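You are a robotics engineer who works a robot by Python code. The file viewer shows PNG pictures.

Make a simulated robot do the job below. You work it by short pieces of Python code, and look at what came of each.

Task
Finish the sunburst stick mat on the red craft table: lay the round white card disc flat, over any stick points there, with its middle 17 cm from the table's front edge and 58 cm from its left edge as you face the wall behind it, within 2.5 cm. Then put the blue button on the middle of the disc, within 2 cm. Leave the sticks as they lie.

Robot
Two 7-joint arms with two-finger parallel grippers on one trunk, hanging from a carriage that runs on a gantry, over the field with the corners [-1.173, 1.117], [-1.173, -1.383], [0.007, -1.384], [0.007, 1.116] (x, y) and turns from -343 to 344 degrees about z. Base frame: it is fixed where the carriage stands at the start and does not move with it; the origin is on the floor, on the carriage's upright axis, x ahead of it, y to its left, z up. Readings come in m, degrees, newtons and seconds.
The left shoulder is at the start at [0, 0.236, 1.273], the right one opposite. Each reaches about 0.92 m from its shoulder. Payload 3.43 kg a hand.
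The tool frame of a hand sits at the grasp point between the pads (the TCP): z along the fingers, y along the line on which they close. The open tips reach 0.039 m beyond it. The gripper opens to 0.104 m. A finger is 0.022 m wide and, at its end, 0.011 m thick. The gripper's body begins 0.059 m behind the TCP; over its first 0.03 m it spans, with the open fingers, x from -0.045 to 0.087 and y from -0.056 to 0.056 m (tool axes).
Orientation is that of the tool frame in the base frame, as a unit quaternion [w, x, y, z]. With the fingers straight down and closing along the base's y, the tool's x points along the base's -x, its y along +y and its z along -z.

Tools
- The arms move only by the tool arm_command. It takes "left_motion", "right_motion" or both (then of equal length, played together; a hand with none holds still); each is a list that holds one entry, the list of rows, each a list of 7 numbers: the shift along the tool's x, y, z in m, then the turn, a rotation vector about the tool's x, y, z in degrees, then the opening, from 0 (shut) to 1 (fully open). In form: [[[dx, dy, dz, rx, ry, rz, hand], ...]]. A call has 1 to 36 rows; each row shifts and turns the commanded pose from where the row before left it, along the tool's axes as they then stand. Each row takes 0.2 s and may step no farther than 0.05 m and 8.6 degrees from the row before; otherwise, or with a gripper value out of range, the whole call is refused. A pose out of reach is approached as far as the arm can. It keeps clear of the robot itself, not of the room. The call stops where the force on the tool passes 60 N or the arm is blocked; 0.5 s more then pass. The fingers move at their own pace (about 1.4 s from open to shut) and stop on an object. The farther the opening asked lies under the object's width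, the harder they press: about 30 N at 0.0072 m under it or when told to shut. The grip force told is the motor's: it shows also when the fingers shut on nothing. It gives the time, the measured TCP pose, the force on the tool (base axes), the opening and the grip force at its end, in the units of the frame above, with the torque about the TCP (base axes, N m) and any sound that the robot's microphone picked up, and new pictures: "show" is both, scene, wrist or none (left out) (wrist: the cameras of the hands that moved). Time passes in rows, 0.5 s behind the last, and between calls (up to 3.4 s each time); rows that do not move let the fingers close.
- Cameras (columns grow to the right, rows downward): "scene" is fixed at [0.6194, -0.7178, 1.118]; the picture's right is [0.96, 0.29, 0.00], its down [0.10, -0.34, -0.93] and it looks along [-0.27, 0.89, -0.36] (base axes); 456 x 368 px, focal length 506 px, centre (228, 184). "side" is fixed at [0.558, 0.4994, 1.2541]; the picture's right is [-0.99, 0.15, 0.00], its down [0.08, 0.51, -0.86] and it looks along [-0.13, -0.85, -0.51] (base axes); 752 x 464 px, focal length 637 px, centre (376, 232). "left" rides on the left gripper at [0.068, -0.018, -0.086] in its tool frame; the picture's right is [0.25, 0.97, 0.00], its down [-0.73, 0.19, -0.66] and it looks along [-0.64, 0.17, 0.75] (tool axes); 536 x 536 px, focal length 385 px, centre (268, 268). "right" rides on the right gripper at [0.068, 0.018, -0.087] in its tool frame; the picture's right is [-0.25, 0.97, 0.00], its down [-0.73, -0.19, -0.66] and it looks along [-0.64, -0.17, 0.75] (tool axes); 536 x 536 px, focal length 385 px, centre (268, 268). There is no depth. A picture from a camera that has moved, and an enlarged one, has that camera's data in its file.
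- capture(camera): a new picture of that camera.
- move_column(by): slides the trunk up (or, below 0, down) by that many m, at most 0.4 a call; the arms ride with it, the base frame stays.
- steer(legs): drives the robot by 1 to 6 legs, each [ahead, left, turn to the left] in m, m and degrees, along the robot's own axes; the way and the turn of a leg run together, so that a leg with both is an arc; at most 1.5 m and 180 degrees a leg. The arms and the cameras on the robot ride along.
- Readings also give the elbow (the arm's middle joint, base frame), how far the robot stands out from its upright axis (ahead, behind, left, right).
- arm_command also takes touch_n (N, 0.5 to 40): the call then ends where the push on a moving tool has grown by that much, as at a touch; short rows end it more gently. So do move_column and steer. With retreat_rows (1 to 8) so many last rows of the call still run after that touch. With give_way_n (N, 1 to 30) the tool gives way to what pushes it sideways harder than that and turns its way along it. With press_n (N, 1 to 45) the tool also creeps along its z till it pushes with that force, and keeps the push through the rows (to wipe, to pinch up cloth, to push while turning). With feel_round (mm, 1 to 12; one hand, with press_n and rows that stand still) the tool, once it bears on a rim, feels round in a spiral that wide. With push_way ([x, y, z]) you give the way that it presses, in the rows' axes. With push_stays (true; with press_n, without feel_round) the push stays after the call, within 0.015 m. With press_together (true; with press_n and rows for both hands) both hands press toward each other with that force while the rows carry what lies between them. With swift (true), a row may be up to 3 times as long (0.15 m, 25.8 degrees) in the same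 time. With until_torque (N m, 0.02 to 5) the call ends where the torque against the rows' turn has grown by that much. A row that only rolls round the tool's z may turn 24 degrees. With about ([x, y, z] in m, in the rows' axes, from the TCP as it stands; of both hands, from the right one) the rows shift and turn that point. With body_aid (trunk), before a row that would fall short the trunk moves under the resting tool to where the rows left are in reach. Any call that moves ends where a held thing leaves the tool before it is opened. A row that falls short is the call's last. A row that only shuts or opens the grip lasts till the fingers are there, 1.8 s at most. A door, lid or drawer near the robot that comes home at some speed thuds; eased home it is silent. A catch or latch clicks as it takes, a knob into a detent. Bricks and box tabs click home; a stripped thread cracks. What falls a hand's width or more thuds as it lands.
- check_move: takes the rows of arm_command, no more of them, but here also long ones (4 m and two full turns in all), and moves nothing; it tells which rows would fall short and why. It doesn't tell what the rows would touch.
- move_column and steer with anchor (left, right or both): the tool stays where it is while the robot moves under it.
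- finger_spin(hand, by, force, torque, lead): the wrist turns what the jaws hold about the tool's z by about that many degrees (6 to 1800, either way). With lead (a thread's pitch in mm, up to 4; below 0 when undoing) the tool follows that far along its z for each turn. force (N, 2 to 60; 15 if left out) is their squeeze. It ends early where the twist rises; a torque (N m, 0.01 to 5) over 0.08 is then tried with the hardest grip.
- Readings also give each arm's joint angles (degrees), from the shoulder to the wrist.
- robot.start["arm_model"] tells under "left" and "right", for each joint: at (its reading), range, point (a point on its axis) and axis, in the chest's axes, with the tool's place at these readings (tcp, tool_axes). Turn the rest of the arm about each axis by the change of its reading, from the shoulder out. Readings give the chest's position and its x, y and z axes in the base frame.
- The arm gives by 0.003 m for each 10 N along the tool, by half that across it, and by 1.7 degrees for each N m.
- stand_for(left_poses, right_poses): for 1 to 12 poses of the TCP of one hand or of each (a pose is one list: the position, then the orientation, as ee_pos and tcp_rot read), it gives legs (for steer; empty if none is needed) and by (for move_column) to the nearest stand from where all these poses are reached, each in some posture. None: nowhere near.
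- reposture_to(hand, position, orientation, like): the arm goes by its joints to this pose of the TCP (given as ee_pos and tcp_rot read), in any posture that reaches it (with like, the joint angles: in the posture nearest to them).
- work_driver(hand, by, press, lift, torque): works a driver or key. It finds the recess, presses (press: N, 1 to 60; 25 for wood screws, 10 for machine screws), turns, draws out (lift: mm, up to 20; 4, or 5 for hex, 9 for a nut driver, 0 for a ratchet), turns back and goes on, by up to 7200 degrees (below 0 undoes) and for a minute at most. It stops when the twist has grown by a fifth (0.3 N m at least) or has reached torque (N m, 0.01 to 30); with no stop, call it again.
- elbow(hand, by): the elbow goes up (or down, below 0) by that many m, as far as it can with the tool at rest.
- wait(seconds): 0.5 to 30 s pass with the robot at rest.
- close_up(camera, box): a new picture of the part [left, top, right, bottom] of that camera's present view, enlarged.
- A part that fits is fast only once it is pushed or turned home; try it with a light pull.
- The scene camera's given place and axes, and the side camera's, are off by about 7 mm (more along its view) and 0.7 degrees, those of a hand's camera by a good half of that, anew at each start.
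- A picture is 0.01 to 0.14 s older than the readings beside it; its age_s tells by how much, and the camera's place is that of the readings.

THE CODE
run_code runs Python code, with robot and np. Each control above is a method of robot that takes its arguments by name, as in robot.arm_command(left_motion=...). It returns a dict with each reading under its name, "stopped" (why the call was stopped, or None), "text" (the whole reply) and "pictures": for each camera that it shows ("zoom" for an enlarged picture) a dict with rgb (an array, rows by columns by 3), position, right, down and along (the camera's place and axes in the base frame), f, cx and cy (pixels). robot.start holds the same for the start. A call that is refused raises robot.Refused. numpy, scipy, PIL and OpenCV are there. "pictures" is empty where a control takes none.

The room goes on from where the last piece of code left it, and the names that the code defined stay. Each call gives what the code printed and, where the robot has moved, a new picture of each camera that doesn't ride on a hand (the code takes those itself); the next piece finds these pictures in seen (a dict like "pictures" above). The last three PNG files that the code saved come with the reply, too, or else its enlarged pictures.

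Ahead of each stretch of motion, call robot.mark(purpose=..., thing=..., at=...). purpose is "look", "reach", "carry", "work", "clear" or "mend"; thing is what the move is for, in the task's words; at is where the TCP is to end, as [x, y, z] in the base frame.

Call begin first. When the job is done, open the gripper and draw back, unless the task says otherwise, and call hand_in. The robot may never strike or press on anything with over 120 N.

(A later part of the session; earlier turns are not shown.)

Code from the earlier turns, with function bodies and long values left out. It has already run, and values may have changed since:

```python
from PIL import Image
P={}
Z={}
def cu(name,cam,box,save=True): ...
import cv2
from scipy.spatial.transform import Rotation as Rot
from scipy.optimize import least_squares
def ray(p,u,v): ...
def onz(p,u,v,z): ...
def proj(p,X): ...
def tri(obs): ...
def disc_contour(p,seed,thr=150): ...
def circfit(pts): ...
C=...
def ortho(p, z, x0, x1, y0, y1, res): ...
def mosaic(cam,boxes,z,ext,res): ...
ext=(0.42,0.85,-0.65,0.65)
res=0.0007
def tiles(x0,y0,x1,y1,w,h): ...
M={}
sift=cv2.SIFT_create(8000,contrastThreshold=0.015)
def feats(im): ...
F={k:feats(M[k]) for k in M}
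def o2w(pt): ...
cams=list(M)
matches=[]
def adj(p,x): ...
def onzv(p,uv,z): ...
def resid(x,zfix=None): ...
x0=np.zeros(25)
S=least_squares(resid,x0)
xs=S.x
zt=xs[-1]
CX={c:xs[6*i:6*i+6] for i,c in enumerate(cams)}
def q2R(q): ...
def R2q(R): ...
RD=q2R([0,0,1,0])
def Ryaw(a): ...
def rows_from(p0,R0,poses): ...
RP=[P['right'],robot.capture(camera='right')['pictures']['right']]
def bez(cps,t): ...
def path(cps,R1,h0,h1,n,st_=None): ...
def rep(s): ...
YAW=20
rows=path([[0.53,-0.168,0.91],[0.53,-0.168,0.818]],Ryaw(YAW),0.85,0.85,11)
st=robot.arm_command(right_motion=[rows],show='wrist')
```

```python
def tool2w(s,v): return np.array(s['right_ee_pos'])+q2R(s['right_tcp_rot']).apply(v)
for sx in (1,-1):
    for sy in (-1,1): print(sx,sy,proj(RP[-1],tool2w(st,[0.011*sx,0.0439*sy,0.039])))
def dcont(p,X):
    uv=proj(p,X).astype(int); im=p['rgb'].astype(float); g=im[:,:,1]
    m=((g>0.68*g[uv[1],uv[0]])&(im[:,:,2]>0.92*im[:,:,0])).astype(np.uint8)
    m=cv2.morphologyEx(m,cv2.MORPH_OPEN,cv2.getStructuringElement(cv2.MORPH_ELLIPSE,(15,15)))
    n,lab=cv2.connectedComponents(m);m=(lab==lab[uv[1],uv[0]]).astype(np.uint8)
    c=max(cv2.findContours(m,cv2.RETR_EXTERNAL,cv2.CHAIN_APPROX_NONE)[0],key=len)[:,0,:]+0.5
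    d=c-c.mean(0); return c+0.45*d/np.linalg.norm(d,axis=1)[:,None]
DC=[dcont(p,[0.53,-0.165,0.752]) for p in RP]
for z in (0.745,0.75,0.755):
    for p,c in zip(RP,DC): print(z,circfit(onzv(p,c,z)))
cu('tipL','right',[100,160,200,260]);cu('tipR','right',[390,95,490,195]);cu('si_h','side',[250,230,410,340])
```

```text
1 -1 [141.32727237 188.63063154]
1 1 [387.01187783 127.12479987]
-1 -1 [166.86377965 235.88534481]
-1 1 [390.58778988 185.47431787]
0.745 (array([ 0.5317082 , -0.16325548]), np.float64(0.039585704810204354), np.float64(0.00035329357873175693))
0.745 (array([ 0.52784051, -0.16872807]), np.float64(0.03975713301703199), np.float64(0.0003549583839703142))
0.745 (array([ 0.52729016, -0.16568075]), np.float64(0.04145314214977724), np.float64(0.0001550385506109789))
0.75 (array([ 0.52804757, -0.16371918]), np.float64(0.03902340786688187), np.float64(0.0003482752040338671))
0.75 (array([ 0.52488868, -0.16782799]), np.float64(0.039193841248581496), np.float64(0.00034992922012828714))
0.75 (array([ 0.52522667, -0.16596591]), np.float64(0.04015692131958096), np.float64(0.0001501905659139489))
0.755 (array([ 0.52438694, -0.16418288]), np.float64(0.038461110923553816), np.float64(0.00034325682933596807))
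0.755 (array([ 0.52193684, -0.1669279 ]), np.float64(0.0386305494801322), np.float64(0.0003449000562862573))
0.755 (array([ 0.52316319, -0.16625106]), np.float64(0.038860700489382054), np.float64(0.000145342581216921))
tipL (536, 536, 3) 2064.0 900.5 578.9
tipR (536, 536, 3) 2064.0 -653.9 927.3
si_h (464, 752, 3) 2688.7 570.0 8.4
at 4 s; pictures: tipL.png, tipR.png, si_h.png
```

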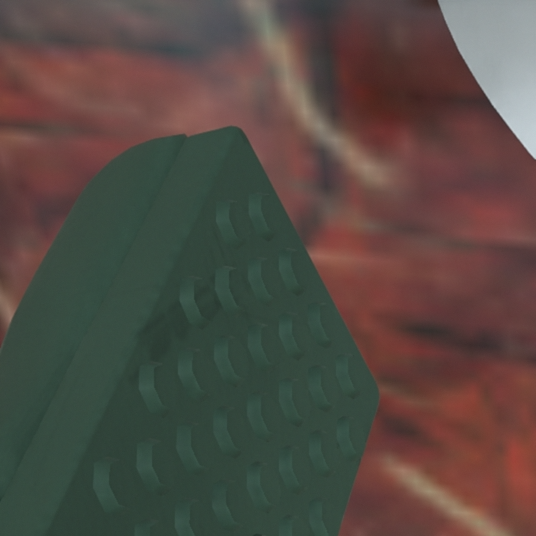

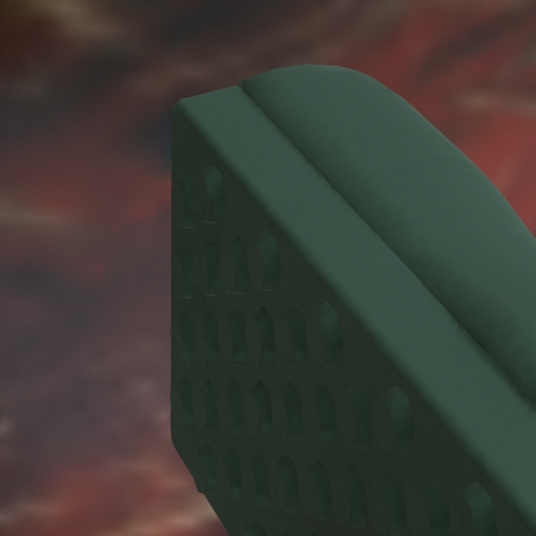

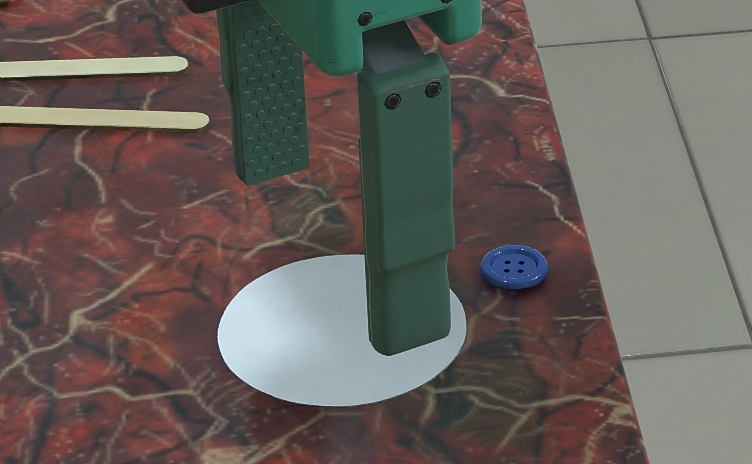

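```python
def adjl(p,x):
    # correction in the camera's own axes
    A=np.c_[p['right'],p['down'],p['along']]
    return adj(p,np.r_[A@x[:3],A@x[3:6]])
V={c:(P[c],i) for i,c in enumerate(cams)}
V['r1']=(RP[1],3);V['r2']=(RP[2],3)
Pl=robot.capture(camera='left')['pictures']['left'];V['l1']=(Pl,2)
for k in ['r1','r2','l1']:
    M[k]=ortho(V[k][0],0.75,*ext,res);F[k]=feats(M[k])
def match(a,b):
    mm=cv2.BFMatcher().knnMatch(F[a][1],F[b][1],k=2)
    g=[(F[a][0][m.queryIdx].pt,F[b][0][m.trainIdx].pt) for m,n in mm if m.distance<0.8*n.distance]
    g=np.array([x for x in g if np.linalg.norm(np.subtract(*x))*res<0.05])
    if len(g)<20: return
    H,inl=cv2.findHomography(g[:,0],g[:,1],cv2.RANSAC,1.0)
    g=g[inl[:,0]>0]; print(a,b,len(g))
    g=g[np.random.RandomState(0).permutation(len(g))[:120]]
    matches.append((a,b,np.array([proj(V[a][0],o2w(x)) for x in g[:,0]]),np.array([proj(V[b][0],o2w(x)) for x in g[:,1]])))
for a in ['r1','r2','l1']:
    for b in cams: match(a,b)
def resid(x,zfix=None):
    z=x[-1]; Q={k:adjl(p,x[6*i:6*i+6]) for k,(p,i) in V.items()}; r=[]
    for a,b,ua,ub in matches: r.append(((onzv(Q[a],ua,z)-onzv(Q[b],ub,z))[:,:2]/0.002).ravel())
    for i,c in enumerate(cams):
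        s=1 if i<2 else 0.55
        r.append(x[6*i:6*i+3]/(np.array([0.005,0.005,0.01])*s)); r.append(x[6*i+3:6*i+6]/np.radians(0.5*s))
    if zfix: r.append([(z-zfix)/0.0005])
    return np.concatenate(r)
S=least_squares(resid,x0); xs=S.x; zt=xs[-1]
print(zt,np.round(xs[:24].reshape(4,6)*[1000,1000,1000,57.3,57.3,57.3],2),np.std(S.fun))
CX={c:xs[6*i:6*i+6] for i,c in enumerate(cams)}
for p,c in zip(RP,DC): print(circfit(onzv(adjl(p,CX['right']),c,zt)))
for k,c in [('sc_disc','scene'),('si_disc','side'),('r_disc','right')]:
    print(circfit(onzv(adjl(Z[k],CX[c]),C[k],zt)))
def w2tool(s,X): return q2R(s['right_tcp_rot']).inv().apply(X-np.array(s['right_ee_pos']))
for a,b in [((240,125),(310,170)),((381,400),(247,186))]:
    X,e=tri([(adjl(Z['tipL'],CX['right']),*a),(adjl(Z['si_h'],CX['side']),*b)]);print(w2tool(st,X),e)
ztip=st['right_ee_pos'][2]-0.039
for k,a in [('tipL',(240,125)),('tipL',(381,400)),('tipR',(173,102)),('tipR',(171,443))]:
    print(w2tool(st,onz(adjl(Z[k],CX['right']),*a,ztip)))
cu('sc_h','scene',[235,225,355,322])
```

```text
r1 scene 552
r1 side 700
r1 left 499
r1 right 875
r2 scene 698
r2 side 765
r2 left 299
r2 right 1271
l1 scene 601
l1 left 551
0.7522075082289239 [[-3.39 -2.48 -6.65 -0.31 -1.11  0.89]
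 [-2.43 -8.74  4.33  0.15 -0.16 -0.03]
 [ 0.41 -3.52 -1.32  0.22 -0.08  0.13]
 [-9.13  1.51  8.75 -0.42  0.17 -0.  ]] 0.21631224284532505
(array([ 0.53069159, -0.17426961]), np.float64(0.03848008448456459), np.float64(0.0003661885873173076))
(array([ 0.53095806, -0.17423476]), np.float64(0.03854206253590593), np.float64(0.00033748017876539797))
(array([ 0.53098032, -0.17423916]), np.float64(0.03829994042210108), np.float64(0.00015679837850961732))
(array([ 0.53038993, -0.17340685]), np.float64(0.03802708155374928), np.float64(0.000183438247134241))
(array([ 0.5306016 , -0.17516237]), np.float64(0.03806177453427182), np.float64(0.00012135418857603785))
(array([ 0.53074562, -0.17427948]), np.float64(0.03809774586150494), np.float64(0.00010350538881264528))
[ 0.01118094 -0.04789655  0.03584979] [np.float64(0.0002), np.float64(0.0002)]
[-0.01019897 -0.0477592   0.03475072] [np.float64(0.0002), np.float64(0.0002)]
[ 0.00957874 -0.04962453  0.03900308]
[-0.01299129 -0.04991847  0.03891397]
[0.00948559 0.04307574 0.03906803]
[-0.01269592  0.04300538  0.0389806 ]
sc_h (368, 456, 3) 1917.9 -26.2 -155.5
at 4 s; pictures: sc_h.png
```

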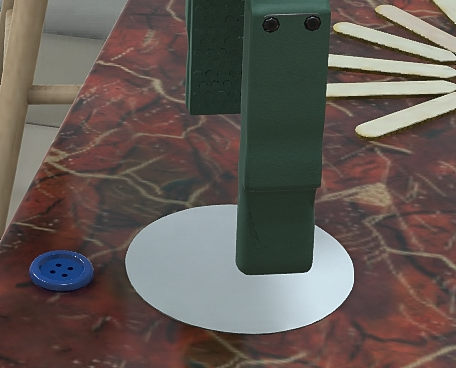

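```python
st_h=st
tipobs=[('tipL',3,(240,125),(1,-1)),('tipL',3,(381,400),(-1,-1)),('tipR',3,(173,102),(1,1)),('tipR',3,(171,443),(-1,1)),('si_h',1,(310,170),(1,-1)),('si_h',1,(247,186),(-1,-1)),('sc_h',0,(187,114),(1,1))]
def resid2(y,zfix=None):
    x=y[:25];a,w,L=y[25:]
    r=[resid(x,zfix)]
    for k,i,uv,(sx,sy) in tipobs:
        p=adjl(Z[k],x[6*i:6*i+6]);X=tool2w(st_h,[a*sx,w*sy,L])
        r.append((proj(p,X)-uv)/p['f']*np.linalg.norm(X-p['position'])/0.0004)
    r.append([(a-0.011)/0.0005,(w-0.0439)/0.001,(L-0.039)/0.0007])
    return np.concatenate(r)
S=least_squares(resid2,np.r_[xs,0.011,0.0439,0.039]); xs=S.x[:25]; zt=xs[-1]
print(S.x[25:],zt,np.round(xs[:24].reshape(4,6)*[1000,1000,1000,57.3,57.3,57.3],2),np.round(S.fun[-17:],1))
CX={c:xs[6*i:6*i+6] for i,c in enumerate(cams)}
for p,c in zip(RP,DC): print(circfit(onzv(adjl(p,CX['right']),c,zt)))
for k,c in [('sc_disc','scene'),('si_disc','side'),('r_disc','right')]:
    print(circfit(onzv(adjl(Z[k],CX[c]),C[k],zt)))
def summary():
    print('LF corner',onz(adjl(Z['sc_corner'],CX['scene']),70,73,zt),'left edge',onz(adjl(Z['sc_corner'],CX['scene']),455,97,zt))
    print('front',onz(adjl(P['scene'],CX['scene']),194,367,zt),onz(adjl(P['side'],CX['side']),346,160,zt),onz(adjl(P['side'],CX['side']),428,463,zt))
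    print('sun',onz(adjl(Z['si_sun'],CX['side']),362,234,zt+0.002))
    print('button',tri([(adjl(Z['sc_disc'],CX['scene']),87.5,188),(adjl(Z['si_disc'],CX['side']),559,154),(adjl(Z['r_disc'],CX['right']),137,130)]))
summary()
```

```text
[0.01089964 0.04480121 0.03855544] 0.7486341378849862 [[-0.31  0.65 -1.78 -0.28 -1.32  0.85]
 [ 0.64 -3.63  6.16  0.2  -0.35 -0.09]
 [ 2.47 -5.87  1.59  0.28 -0.02  0.  ]
 [-6.32 -0.73 11.4  -0.35  0.17 -0.15]] [ 0.4 -0.8  1.  -0.9  0.9 -0.5  0.9  0.4  1.1 -2.   0.1  0.4  2.6  1.1
 -0.2  0.9 -0.6]
(array([ 0.53059102, -0.17157175]), np.float64(0.03841451472154428), np.float64(0.0003597423502758633))
(array([ 0.5306066 , -0.17163979]), np.float64(0.03853253802349416), np.float64(0.00033957477155406975))
(array([ 0.53058086, -0.17159554]), np.float64(0.0382975599110761), np.float64(0.0001550653746898361))
(array([ 0.53019993, -0.17080672]), np.float64(0.03794859826699796), np.float64(0.00018535878686541023))
(array([ 0.53030465, -0.1726173 ]), np.float64(0.03799605104595051), np.float64(0.00012249517219614588))
(array([ 0.53064515, -0.17158163]), np.float64(0.038032902641452954), np.float64(0.00010135558849585319))
LF corner [0.44360168 0.55790594 0.74863414] left edge [0.7806658  0.55915446 0.74863414]
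front [ 0.45005524 -0.33073566  0.74863414] [ 0.450606   -0.63055403  0.74863414] [0.44704438 0.08794997 0.74863414]
sun [ 0.61207542 -0.01442322  0.75063414]
button (array([ 0.47436693, -0.19279965,  0.75105308]), [np.float64(0.0002), np.float64(0.0002), np.float64(0.0002)])
at 4 s; pictures: none, as the robot has not moved
```

```python
DISC=np.array([0.5306,-0.1714])
robot.mark(purpose='reach',thing='round white card disc',at=[*DISC,0.788])
p0=np.array(st['right_ee_pos']);R0=q2R(st['right_tcp_rot']);R1=Ryaw(YAW)
zs=list(np.linspace(p0[2],0.7935,6)[1:])+list(np.arange(0.792,0.782,-0.0015))
poses=[]
for i,z in enumerate(zs):
    u=min(1,(i+1)/3);poses.append(([*(p0[:2]*(1-u)+DISC*u),z],R1,0.85))
st=robot.arm_command(right_motion=[rows_from(p0,R0,poses)],touch_n=4,show='wrist');rep(st)
Image.fromarray(st['pictures']['right']['rgb']).save('r.png')
cu('si_h2','side',[265,265,385,345]);cu('sc_h2','scene',[245,255,345,335])
```

```text
stopped stopped in row 12 (right hand): the force on the tool changed by as much as was asked; the commanded pose now lies on the row's line, as far along as the tool got
time: 7.2
right_ee_pos: [0.5294, -0.1708, 0.7859]
right_tcp_rot: [0.002, -0.171, 0.985, 0.001]
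right_ft_force: [-0.2, -0.2, 1.8]
right_ft_torque: [0.01, 0.02, 0.0]
right_grip_width: 0.0878
right_grasp_force: 0.2
right_joint angles: [10.6, -14.9, 51.1, 58.8, 141.3, 116.3, 128.1]
right_elbow: [0.1511, -0.2138, 1.0067]
right joints allow a turn about the tool's z of: [40.0, -310.0]
chest position: [-0.0002, 0.0003, 1.2714]
stopped in row 12 (right hand): the force on the tool changed by as much as was asked; the commanded pose now lies on the row's line, as far along as the tool got
si_h2 (464, 752, 3) 3697.0 671.8 -191.4
sc_h2 (368, 456, 3) 2305.2 -77.5 -322.2
at 7 s; pictures: scene, side, r.png, si_h2.png, sc_h2.png
```

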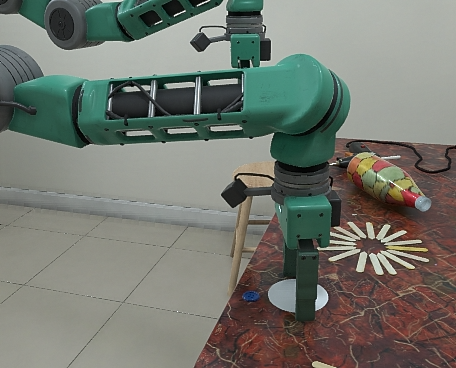

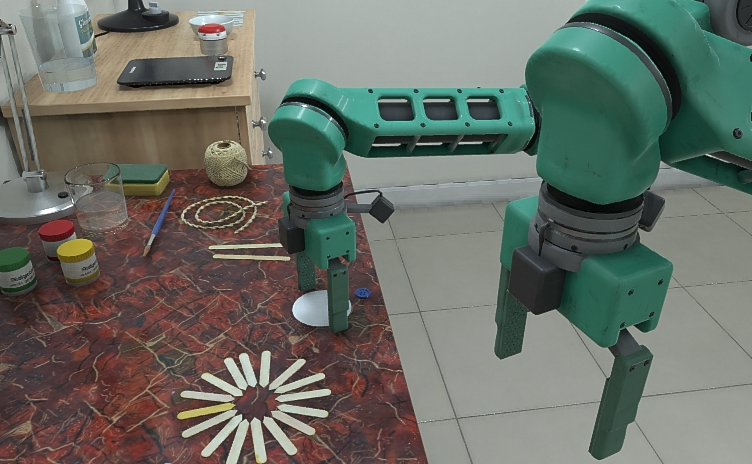

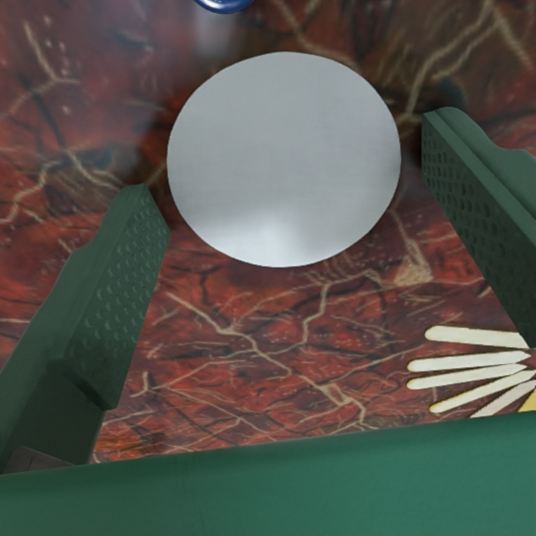

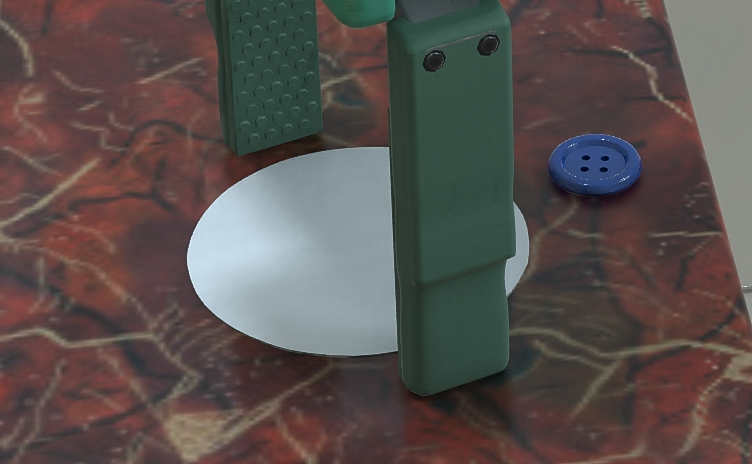

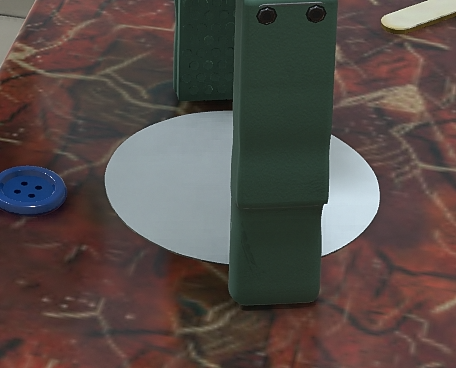

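```python
ZT=0.786
h=0.073/0.104
rows=[[0,0,0,0,0,0,0.85]]*2+[[0,0,0,0,0,0,h]]*4
st=robot.arm_command(right_motion=[rows],press_n=5,show='wrist');rep(st)
Image.fromarray(st['pictures']['right']['rgb']).save('r.png');G0=st['pictures']['right']
cu('si_h2','side',[265,265,385,345]);cu('sc_h2','scene',[245,255,345,335])
```

```text
stopped None
time: 8.9
right_ee_pos: [0.5304, -0.1715, 0.7842]
right_tcp_rot: [0.002, -0.17, 0.985, 0.001]
right_ft_force: [-2.5, -1.1, 6.1]
right_mean force: [-1.51, 0.24, 3.49]
right_ft_torque: [-0.01, 0.11, 0.0]
right_grip_width: 0.0757
right_grasp_force: 7.1
right_joint angles: [10.5, -14.7, 50.7, 58.7, 141.5, 115.8, 128.5]
right_elbow: [0.1528, -0.2147, 1.0073]
right joints allow a turn about the tool's z of: [40.0, -310.0]
chest position: [-0.0003, 0.0001, 1.2715]
si_h2 (464, 752, 3) 3697.0 671.8 -191.4
sc_h2 (368, 456, 3) 2305.2 -77.5 -322.2
at 9 s; pictures: scene, side, r.png, si_h2.png, sc_h2.png
```

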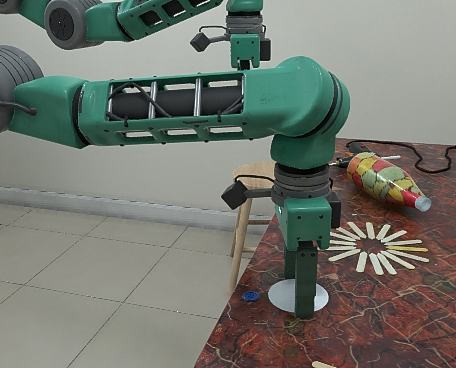

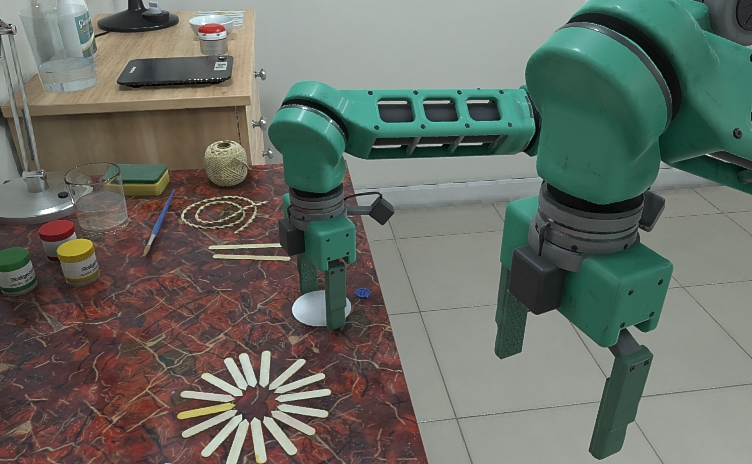

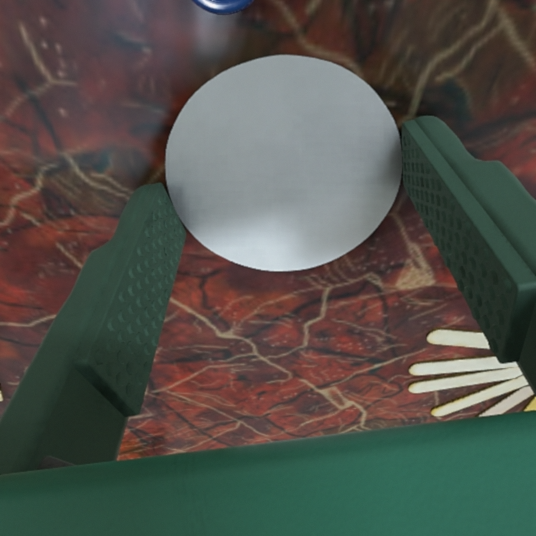

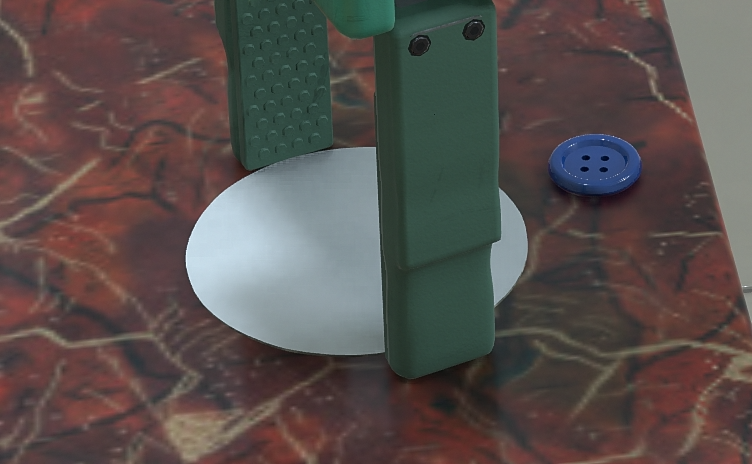

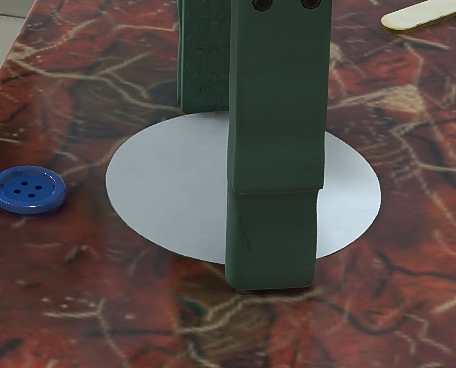

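```python
TG=np.array([0.615,-0.016])
robot.mark(purpose='carry',thing='round white card disc',at=[*TG,0.789])
rows=[[0,0,-d,0,0,0,h] for d in (0.001,0.002,0.004,0.006,0.004)]
st=robot.arm_command(right_motion=[rows],show='wrist');rep(st)
Image.fromarray(st['pictures']['right']['rgb']).save('r.png');G1=st['pictures']['right']
cu('si_h2','side',[265,265,385,345]);cu('sc_h2','scene',[245,255,345,335])
```

```text
stopped None
time: 10.3
right_ee_pos: [0.5289, -0.1711, 0.7974]
right_tcp_rot: [0.002, -0.171, 0.985, 0.001]
right_ft_force: [0.5, -0.4, -0.2]
right_ft_torque: [0.04, -0.02, 0.02]
right_grip_width: 0.0757
right_grasp_force: 6.4
right_joint angles: [10.5, -15.5, 52.3, 59.6, 140.1, 118.4, 127.0]
right_elbow: [0.1529, -0.2157, 1.0075]
right joints allow a turn about the tool's z of: [50.0, -310.0]
chest position: [-0.0002, 0.0003, 1.2714]
si_h2 (464, 752, 3) 3697.0 671.8 -191.4
sc_h2 (368, 456, 3) 2305.2 -77.5 -322.2
at 10 s; pictures: scene, side, r.png, si_h2.png, sc_h2.png
```

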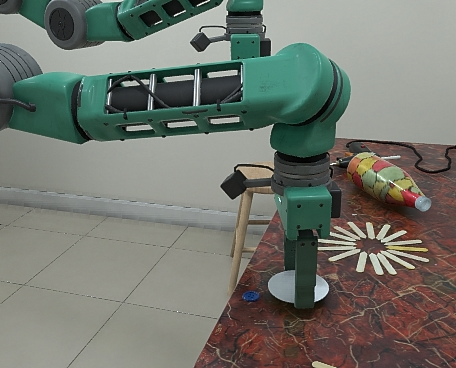

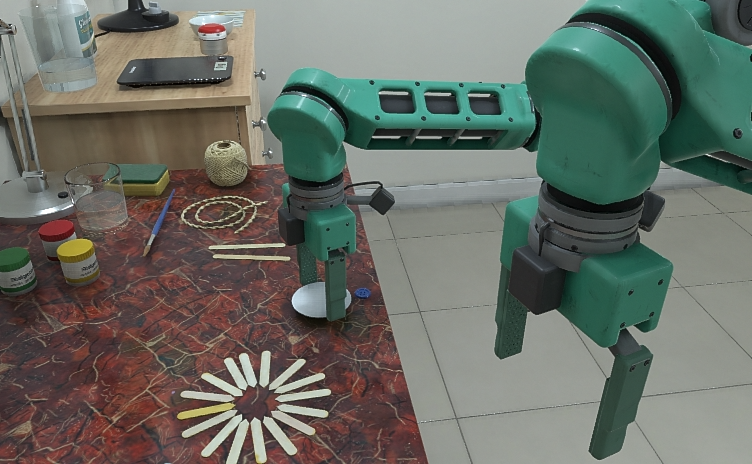

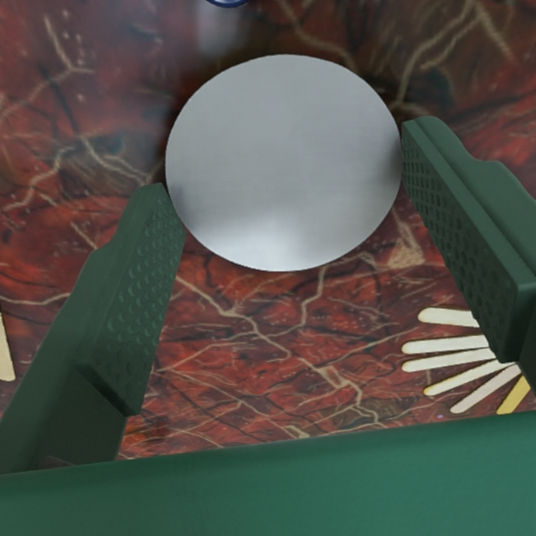

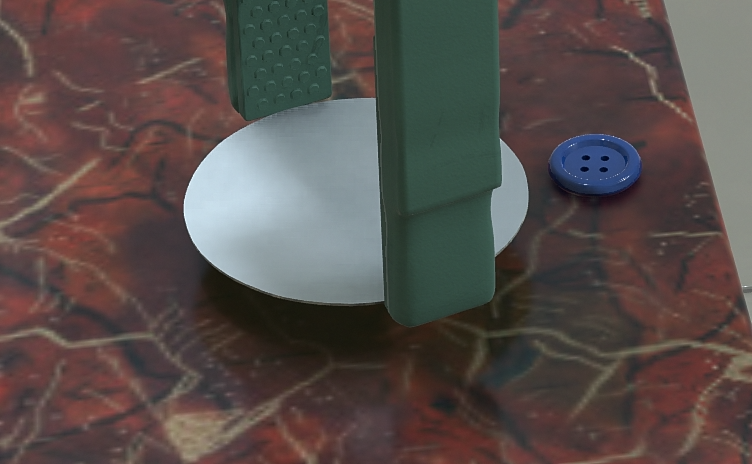

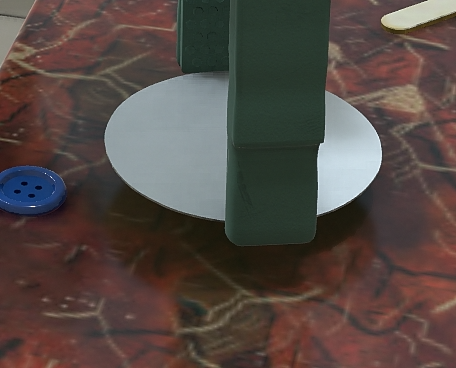

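```python
p0=np.array(st['right_ee_pos'])
rows=path([[p0[0]+0.01,p0[1]+0.02,0.814],[TG[0]-0.01,TG[1]-0.02,0.814],[*TG,0.796]],Ryaw(YAW),h,h,11)
print(robot.check_move(right_motion=[rows])['text'])
st=robot.arm_command(right_motion=[rows],show='wrist');rep(st)
Image.fromarray(st['pictures']['right']['rgb']).save('r.png');G2=st['pictures']['right']
cu('si_sun2','side',[160,340,360,464]);cu('sc_sun2','scene',[306,190,436,295])
```

```text
every row is in reach
stopped None
time: 12.8
right_ee_pos: [0.6156, -0.0157, 0.7966]
right_tcp_rot: [-0.001, -0.173, 0.985, -0.001]
right_ft_force: [0.1, -0.8, 0.8]
right_ft_torque: [-0.03, 0.01, 0.03]
right_grip_width: 0.0757
right_grasp_force: 6.1
right_joint angles: [-3.8, 20.7, 32.5, 36.3, 144.9, 108.9, 146.0]
right_elbow: [0.2648, -0.1466, 1.0544]
right joints allow a turn about the tool's z of: [20.0, -320.0]
chest position: [-0.0002, 0.0003, 1.2714]
si_sun2 (464, 752, 3) 2385.2 810.1 -404.1
sc_sun2 (368, 456, 3) 1771.8 -273.2 -21.0
at 13 s; pictures: scene, side, r.png, si_sun2.png, sc_sun2.png
```

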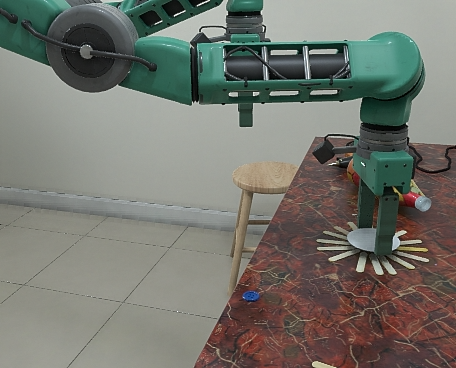

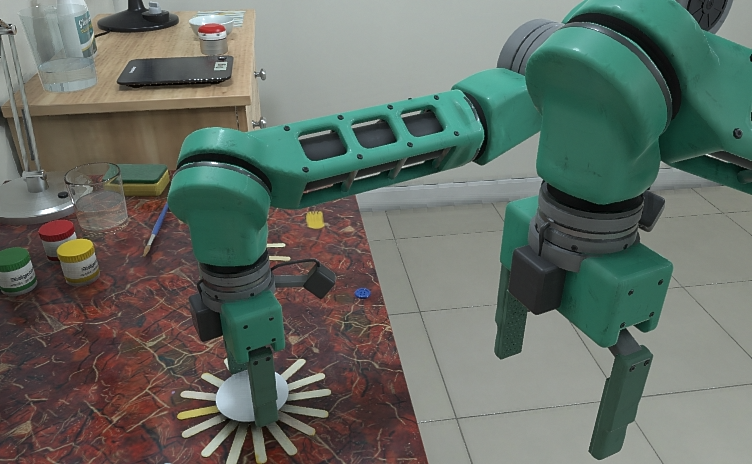

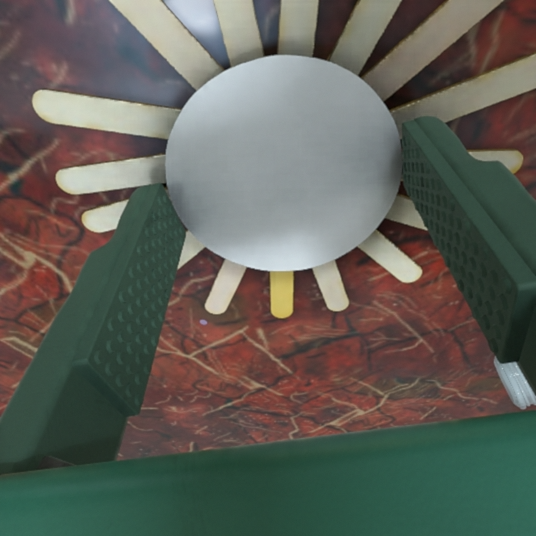

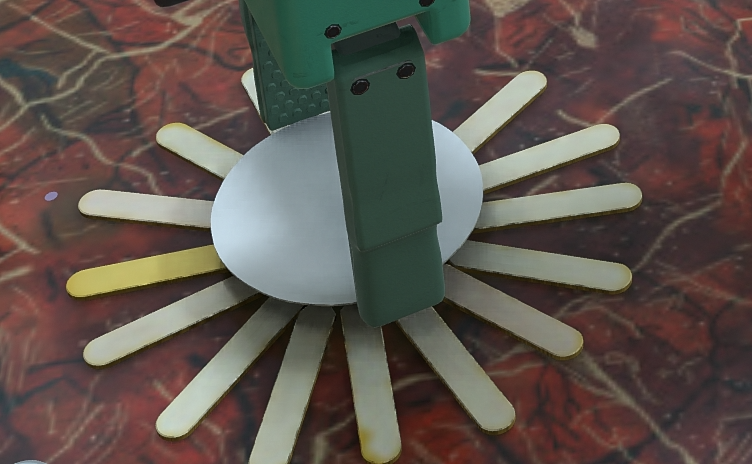

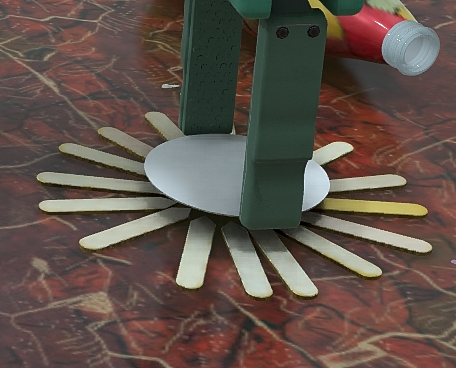

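```python
rows=[[0,0,d,0,0,0,h] for d in (0.0025,0.0025,0.0015,0.001)]
st=robot.arm_command(right_motion=[rows],touch_n=2,show='wrist');rep(st)
Image.fromarray(st['pictures']['right']['rgb']).save('r.png')
cu('si_sun2','side',[195,360,320,440]);cu('sc_sun2','scene',[330,215,415,283])
```

```text
stopped None
time: 14.0
right_ee_pos: [0.6165, -0.0152, 0.7897]
right_tcp_rot: [-0.001, -0.175, 0.985, -0.001]
right_ft_force: [0.5, -0.1, 0.1]
right_ft_torque: [0.02, -0.01, 0.0]
right_grip_width: 0.0757
right_grasp_force: 6.8
right_joint angles: [-3.8, 21.2, 31.3, 36.0, 145.6, 107.4, 146.7]
right_elbow: [0.2648, -0.153, 1.05]
right joints allow a turn about the tool's z of: [20.0, -320.0]
chest position: [-0.0002, 0.0003, 1.2714]
si_sun2 (464, 752, 3) 3697.0 1063.3 -742.4
sc_sun2 (368, 456, 3) 2712.1 -547.2 -164.7
at 14 s; pictures: scene, side, r.png, si_sun2.png, sc_sun2.png
```

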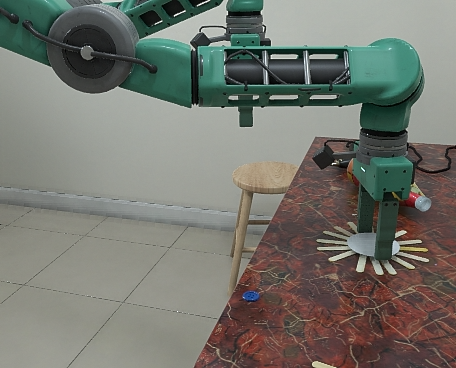

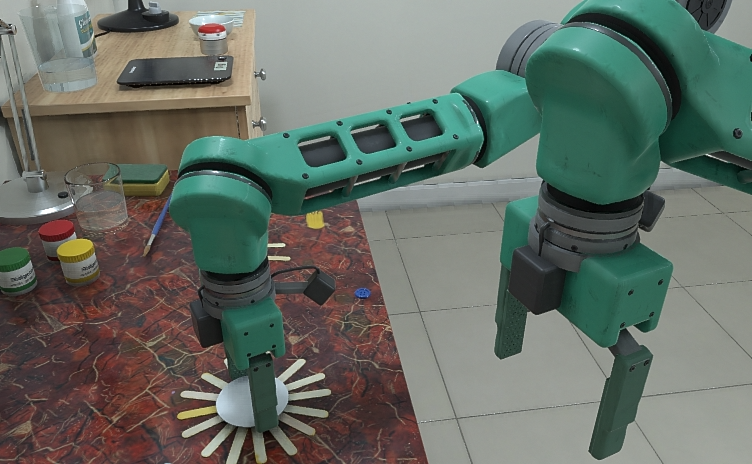

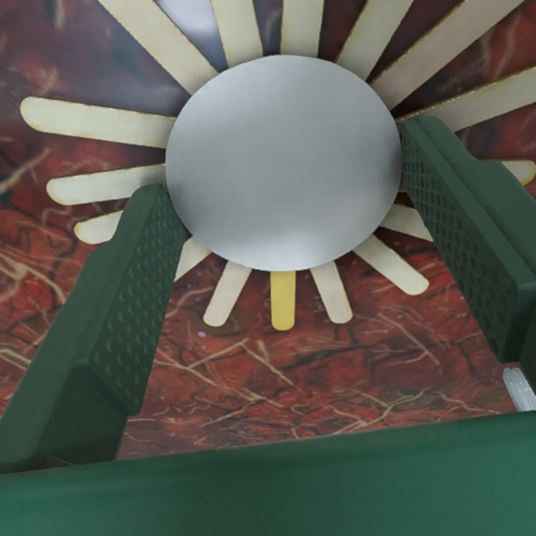

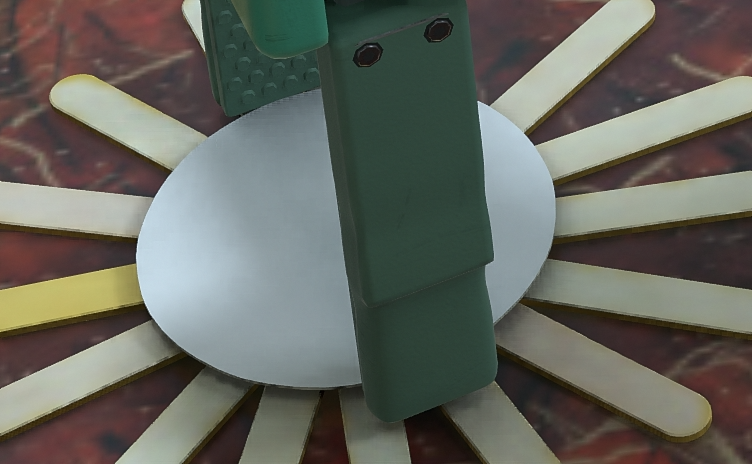

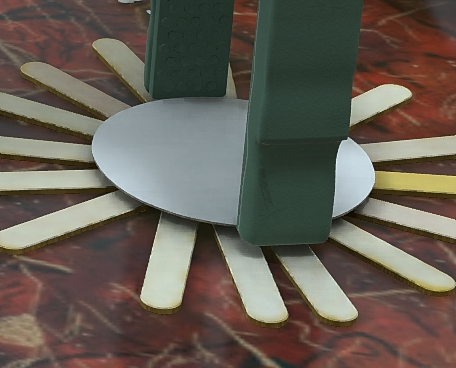

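```python
robot.mark(purpose='clear',thing='round white card disc',at=[*TG,0.815])
ho=0.083/0.104
rows=[[0,0,0,0,0,0,ho]]*3+[[0,0,-d,0,0,0,ho] for d in (0.004,0.009,0.012)]
st=robot.arm_command(right_motion=[rows],show='wrist');rep(st)
Image.fromarray(st['pictures']['right']['rgb']).save('r.png');G3=st['pictures']['right']
cu('si_sun2','side',[160,340,360,464]);cu('sc_sun2','scene',[306,190,436,295])
S=least_squares(resid2,S.x,args=(0.7473,)); xs=S.x[:25]; zt=xs[-1]
CX={c:xs[6*i:6*i+6] for i,c in enumerate(cams)};print(zt,S.x[25:]);summary()
print('disc',circfit(onzv(adjl(G3,CX['right']),dcont(adjl(G3,CX['right']),[*TG,0.75]),zt+0.0025)))
pz=adjl(Z['si_disc'],CX['side']);print('button width',np.linalg.norm(onz(pz,507,156,zt+0.002)-onz(pz,613,154,zt+0.002)))
```

```text
stopped None
time: 16.0
right_ee_pos: [0.6151, -0.0154, 0.8145]
right_tcp_rot: [-0.001, -0.175, 0.985, -0.001]
right_ft_force: [-0.3, 0.4, -0.2]
right_ft_torque: [-0.02, -0.02, -0.01]
right_grip_width: 0.0831
right_grasp_force: 0.1
right_joint angles: [-3.8, 19.4, 34.8, 37.7, 143.2, 112.2, 144.3]
right_elbow: [0.2632, -0.1514, 1.0534]
right joints allow a turn about the tool's z of: [30.0, -320.0]
chest position: [-0.0002, 0.0003, 1.2714]
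si_sun2 (464, 752, 3) 2385.2 810.1 -404.1
sc_sun2 (368, 456, 3) 1771.8 -273.2 -21.0
0.7477363396393314 [0.01089444 0.0447439  0.03931823]
LF corner [0.44362728 0.55791894 0.74773634] left edge [0.78071153 0.55915894 0.74773634]
front [ 0.45007036 -0.3307494   0.74773634] [ 0.45061763 -0.63056457  0.74773634] [0.44705449 0.08795838 0.74773634]
sun [ 0.61211003 -0.01442024  0.74973634]
button (array([ 0.47438936, -0.19280643,  0.75016341]), [np.float64(0.0002), np.float64(0.0002), np.float64(0.0002)])
disc (array([ 0.61820345, -0.02878015]), np.float64(0.042686916426567065), np.float64(0.00959275697349222))
button width 0.02133207810653149
at 16 s; pictures: scene, side, r.png, si_sun2.png, sc_sun2.png
```

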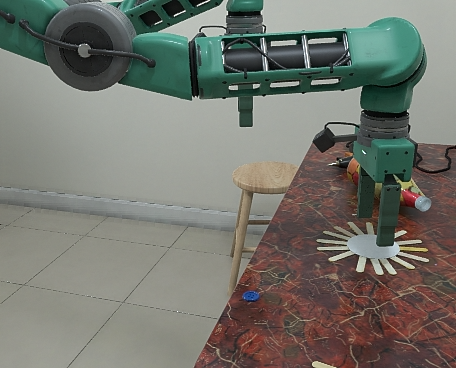

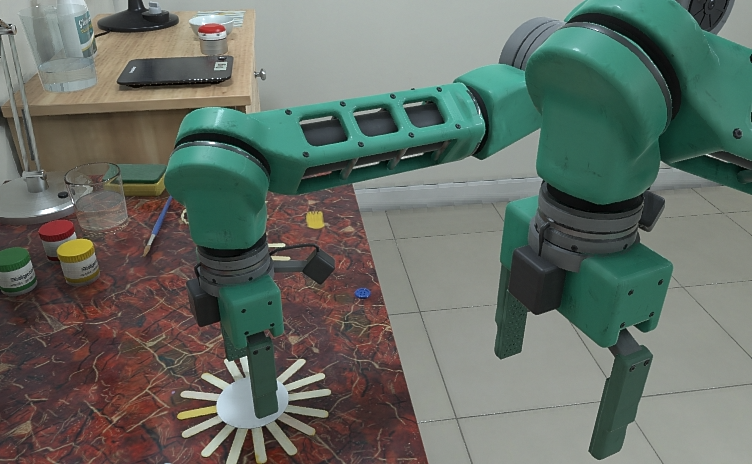

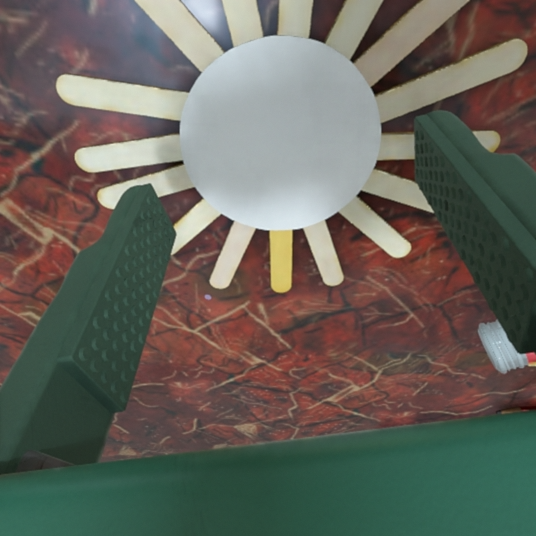

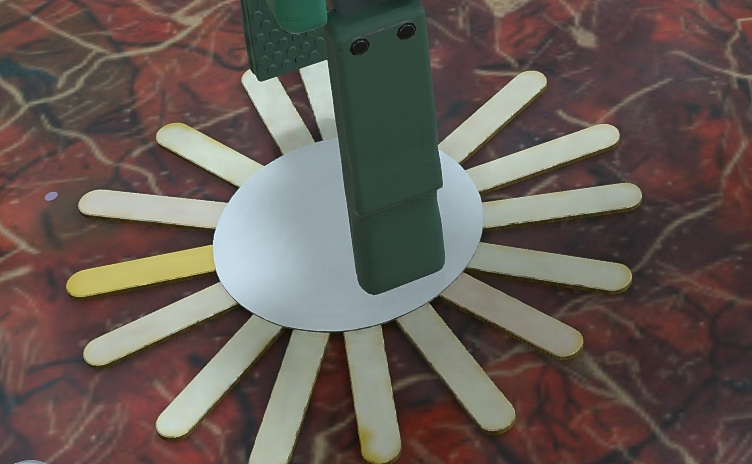

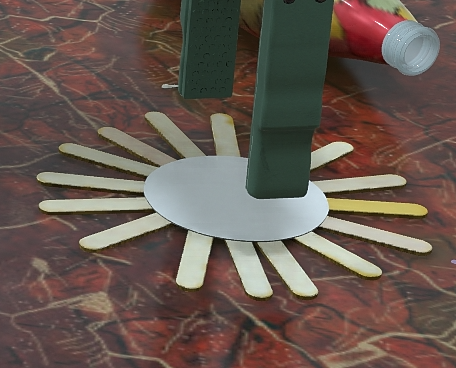

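```python
BT=np.array([0.4744,-0.1928])
robot.mark(purpose='reach',thing='blue button',at=[*BT,0.7865])
hb=0.035/0.104
p0=np.array(st['right_ee_pos'])
rows=path([[p0[0]-0.03,p0[1]-0.04,0.83],[BT[0]+0.003,BT[1]+0.004,0.835],[*BT,0.799]],Ryaw(YAW),hb,hb,10)
print(robot.check_move(right_motion=[rows])['text'])
st=robot.arm_command(right_motion=[rows],show='wrist');rep(st)
G4=st['pictures']['right'];Image.fromarray(G4['rgb']).save('r.png')
def bcont(p):
    im=p['rgb'].astype(float);m=((im[:,:,2]>1.45*im[:,:,0])&(im[:,:,2]>1.25*im[:,:,1])&(im[:,:,2]>40)).astype(np.uint8)
    m=cv2.morphologyEx(m,cv2.MORPH_CLOSE,np.ones((5,5)))
    return max(cv2.findContours(m,cv2.RETR_EXTERNAL,cv2.CHAIN_APPROX_NONE)[0],key=cv2.contourArea)[:,0,:]+0.5
print(circfit(onzv(adjl(G4,CX['right']),bcont(G4),zt+0.002)))
cu('si_b','side',[320,255,410,315])
```

```text
every row is in reach
stopped None
time: 18.4
right_ee_pos: [0.4742, -0.1944, 0.7979]
right_tcp_rot: [-0.001, -0.175, 0.985, 0.0]
right_ft_force: [-0.1, 0.5, -0.1]
right_ft_torque: [-0.02, -0.02, 0.02]
right_grip_width: 0.035
right_grasp_force: 0.1
right_joint angles: [12.8, -27.8, 53.6, 71.6, 139.0, 120.3, 123.3]
right_elbow: [0.0996, -0.225, 1.0009]
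right joints allow a turn about the tool's z of: [50.0, -300.0]
chest position: [-0.0007, 0.0001, 1.274]
(array([ 0.47435901, -0.19291167]), np.float64(0.010614399683809327), np.float64(0.00023690661902462873))
si_b (464, 752, 3) 4929.3 461.1 -177.9
at 18 s; pictures: scene, side, r.png, si_b.png
```

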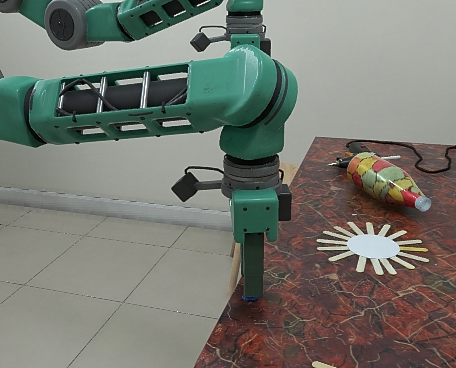

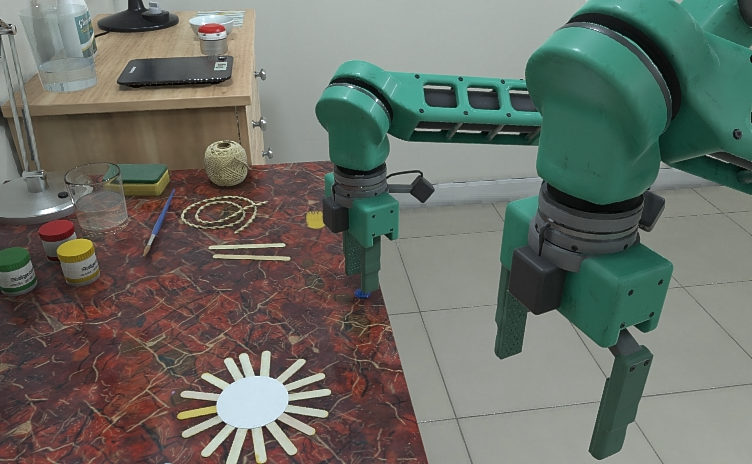

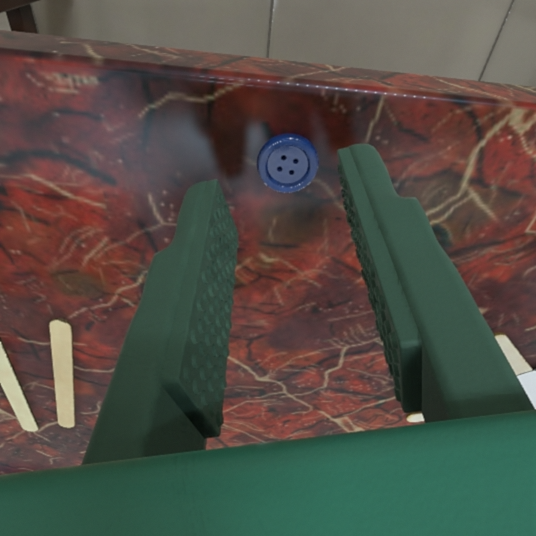

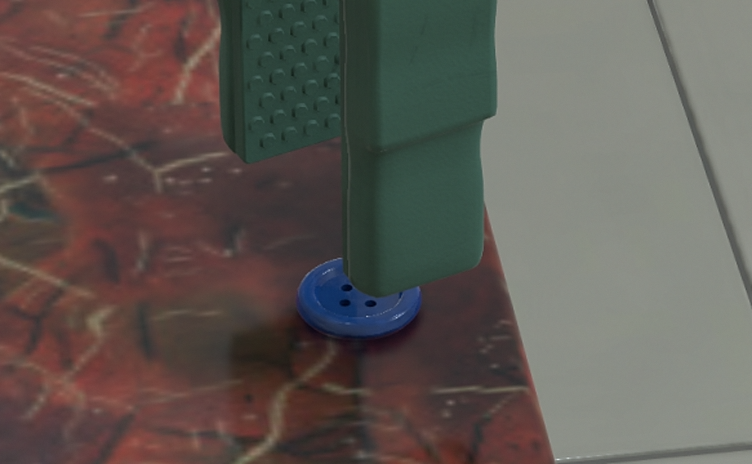

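```python
def disc_fit(p,c0,z):
    # radial edge search on the blue-minus-red contrast, robust circle fit
    im=p['rgb'].astype(np.float32);g=im[:,:,2];pts=[]
    rr=np.arange(0.030,0.046,0.0001)
    for a in np.linspace(0,2*np.pi,180,endpoint=False):
        X=np.c_[c0[0]+rr*np.cos(a),c0[1]+rr*np.sin(a),np.full_like(rr,z)]
        uv=np.array([proj(p,x) for x in X])-0.5
        v=cv2.remap(g,uv[None,:,0].astype(np.float32),uv[None,:,1].astype(np.float32),cv2.INTER_LINEAR)[0]
        d=v[:-6]-v[6:];i=d.argmax()
        if d[i]>60: pts.append(X[i+3])
    pts=np.array(pts)
    s=least_squares(lambda x:np.linalg.norm(pts[:,:2]-x[:2],axis=1)-x[2],[*c0,0.038],loss='cauchy',f_scale=0.0003)
    return s.x,len(pts)
a=cu('si_sun3','side',[160,340,360,464],False);b=cu('sc_sun3','scene',[306,190,436,295],False)
fits=[disc_fit(adjl(p,CX[c]),TG,zt+0.0025) for p,c in [(a,'side'),(b,'scene'),(G3,'right')]];print(fits)
DC2=fits[2][0][:2]
assert np.linalg.norm(DC2-TG)<0.006
p0=np.array(st['right_ee_pos']);R0=q2R(st['right_tcp_rot'])
poses=[([0.4744,-0.1931,z],R0,hb) for z in (0.7945,0.791,0.7885,0.787,0.786)]
st=robot.arm_command(right_motion=[rows_from(p0,R0,poses)],touch_n=2.5);rep(st)
if st['right_ee_pos'][2]<0.7870:
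    hg=0.0175/0.104
    st=robot.arm_command(right_motion=[[[0,0,0,0,0,0,hg]]*2],show='wrist');rep(st)
    G5=st['pictures']['right'];Image.fromarray(G5['rgb']).save('r.png')
cu('si_b','side',[320,255,410,315]);cu('sc_b','scene',[215,260,295,324])
```

```text
si_sun3 (464, 752, 3) 2385.2 810.1 -404.1
sc_sun3 (368, 456, 3) 1771.8 -273.2 -21.0
[(array([ 0.61571263, -0.01676796,  0.03811724]), 127), (array([ 0.61548915, -0.01674542,  0.03804721]), 123), (array([ 0.61590755, -0.0172728 ,  0.03813509]), 62)]
stopped None
time: 19.7
right_ee_pos: [0.4755, -0.1917, 0.7871]
right_tcp_rot: [-0.001, -0.175, 0.985, 0.0]
right_ft_force: [0.0, -0.2, -1.6]
right_ft_torque: [-0.04, 0.01, 0.0]
right_grip_width: 0.035
right_grasp_force: 0.0
right_joint angles: [12.5, -27.1, 52.1, 71.0, 140.0, 118.4, 124.6]
right_elbow: [0.101, -0.2237, 0.9957]
right joints allow a turn about the tool's z of: [50.0, -300.0]
chest position: [-0.0007, 0.0001, 1.274]
si_b (464, 752, 3) 4929.3 461.1 -177.9
sc_b (368, 456, 3) 2881.6 74.1 -431.6
at 20 s; pictures: scene, side, si_b.png, sc_b.png
```

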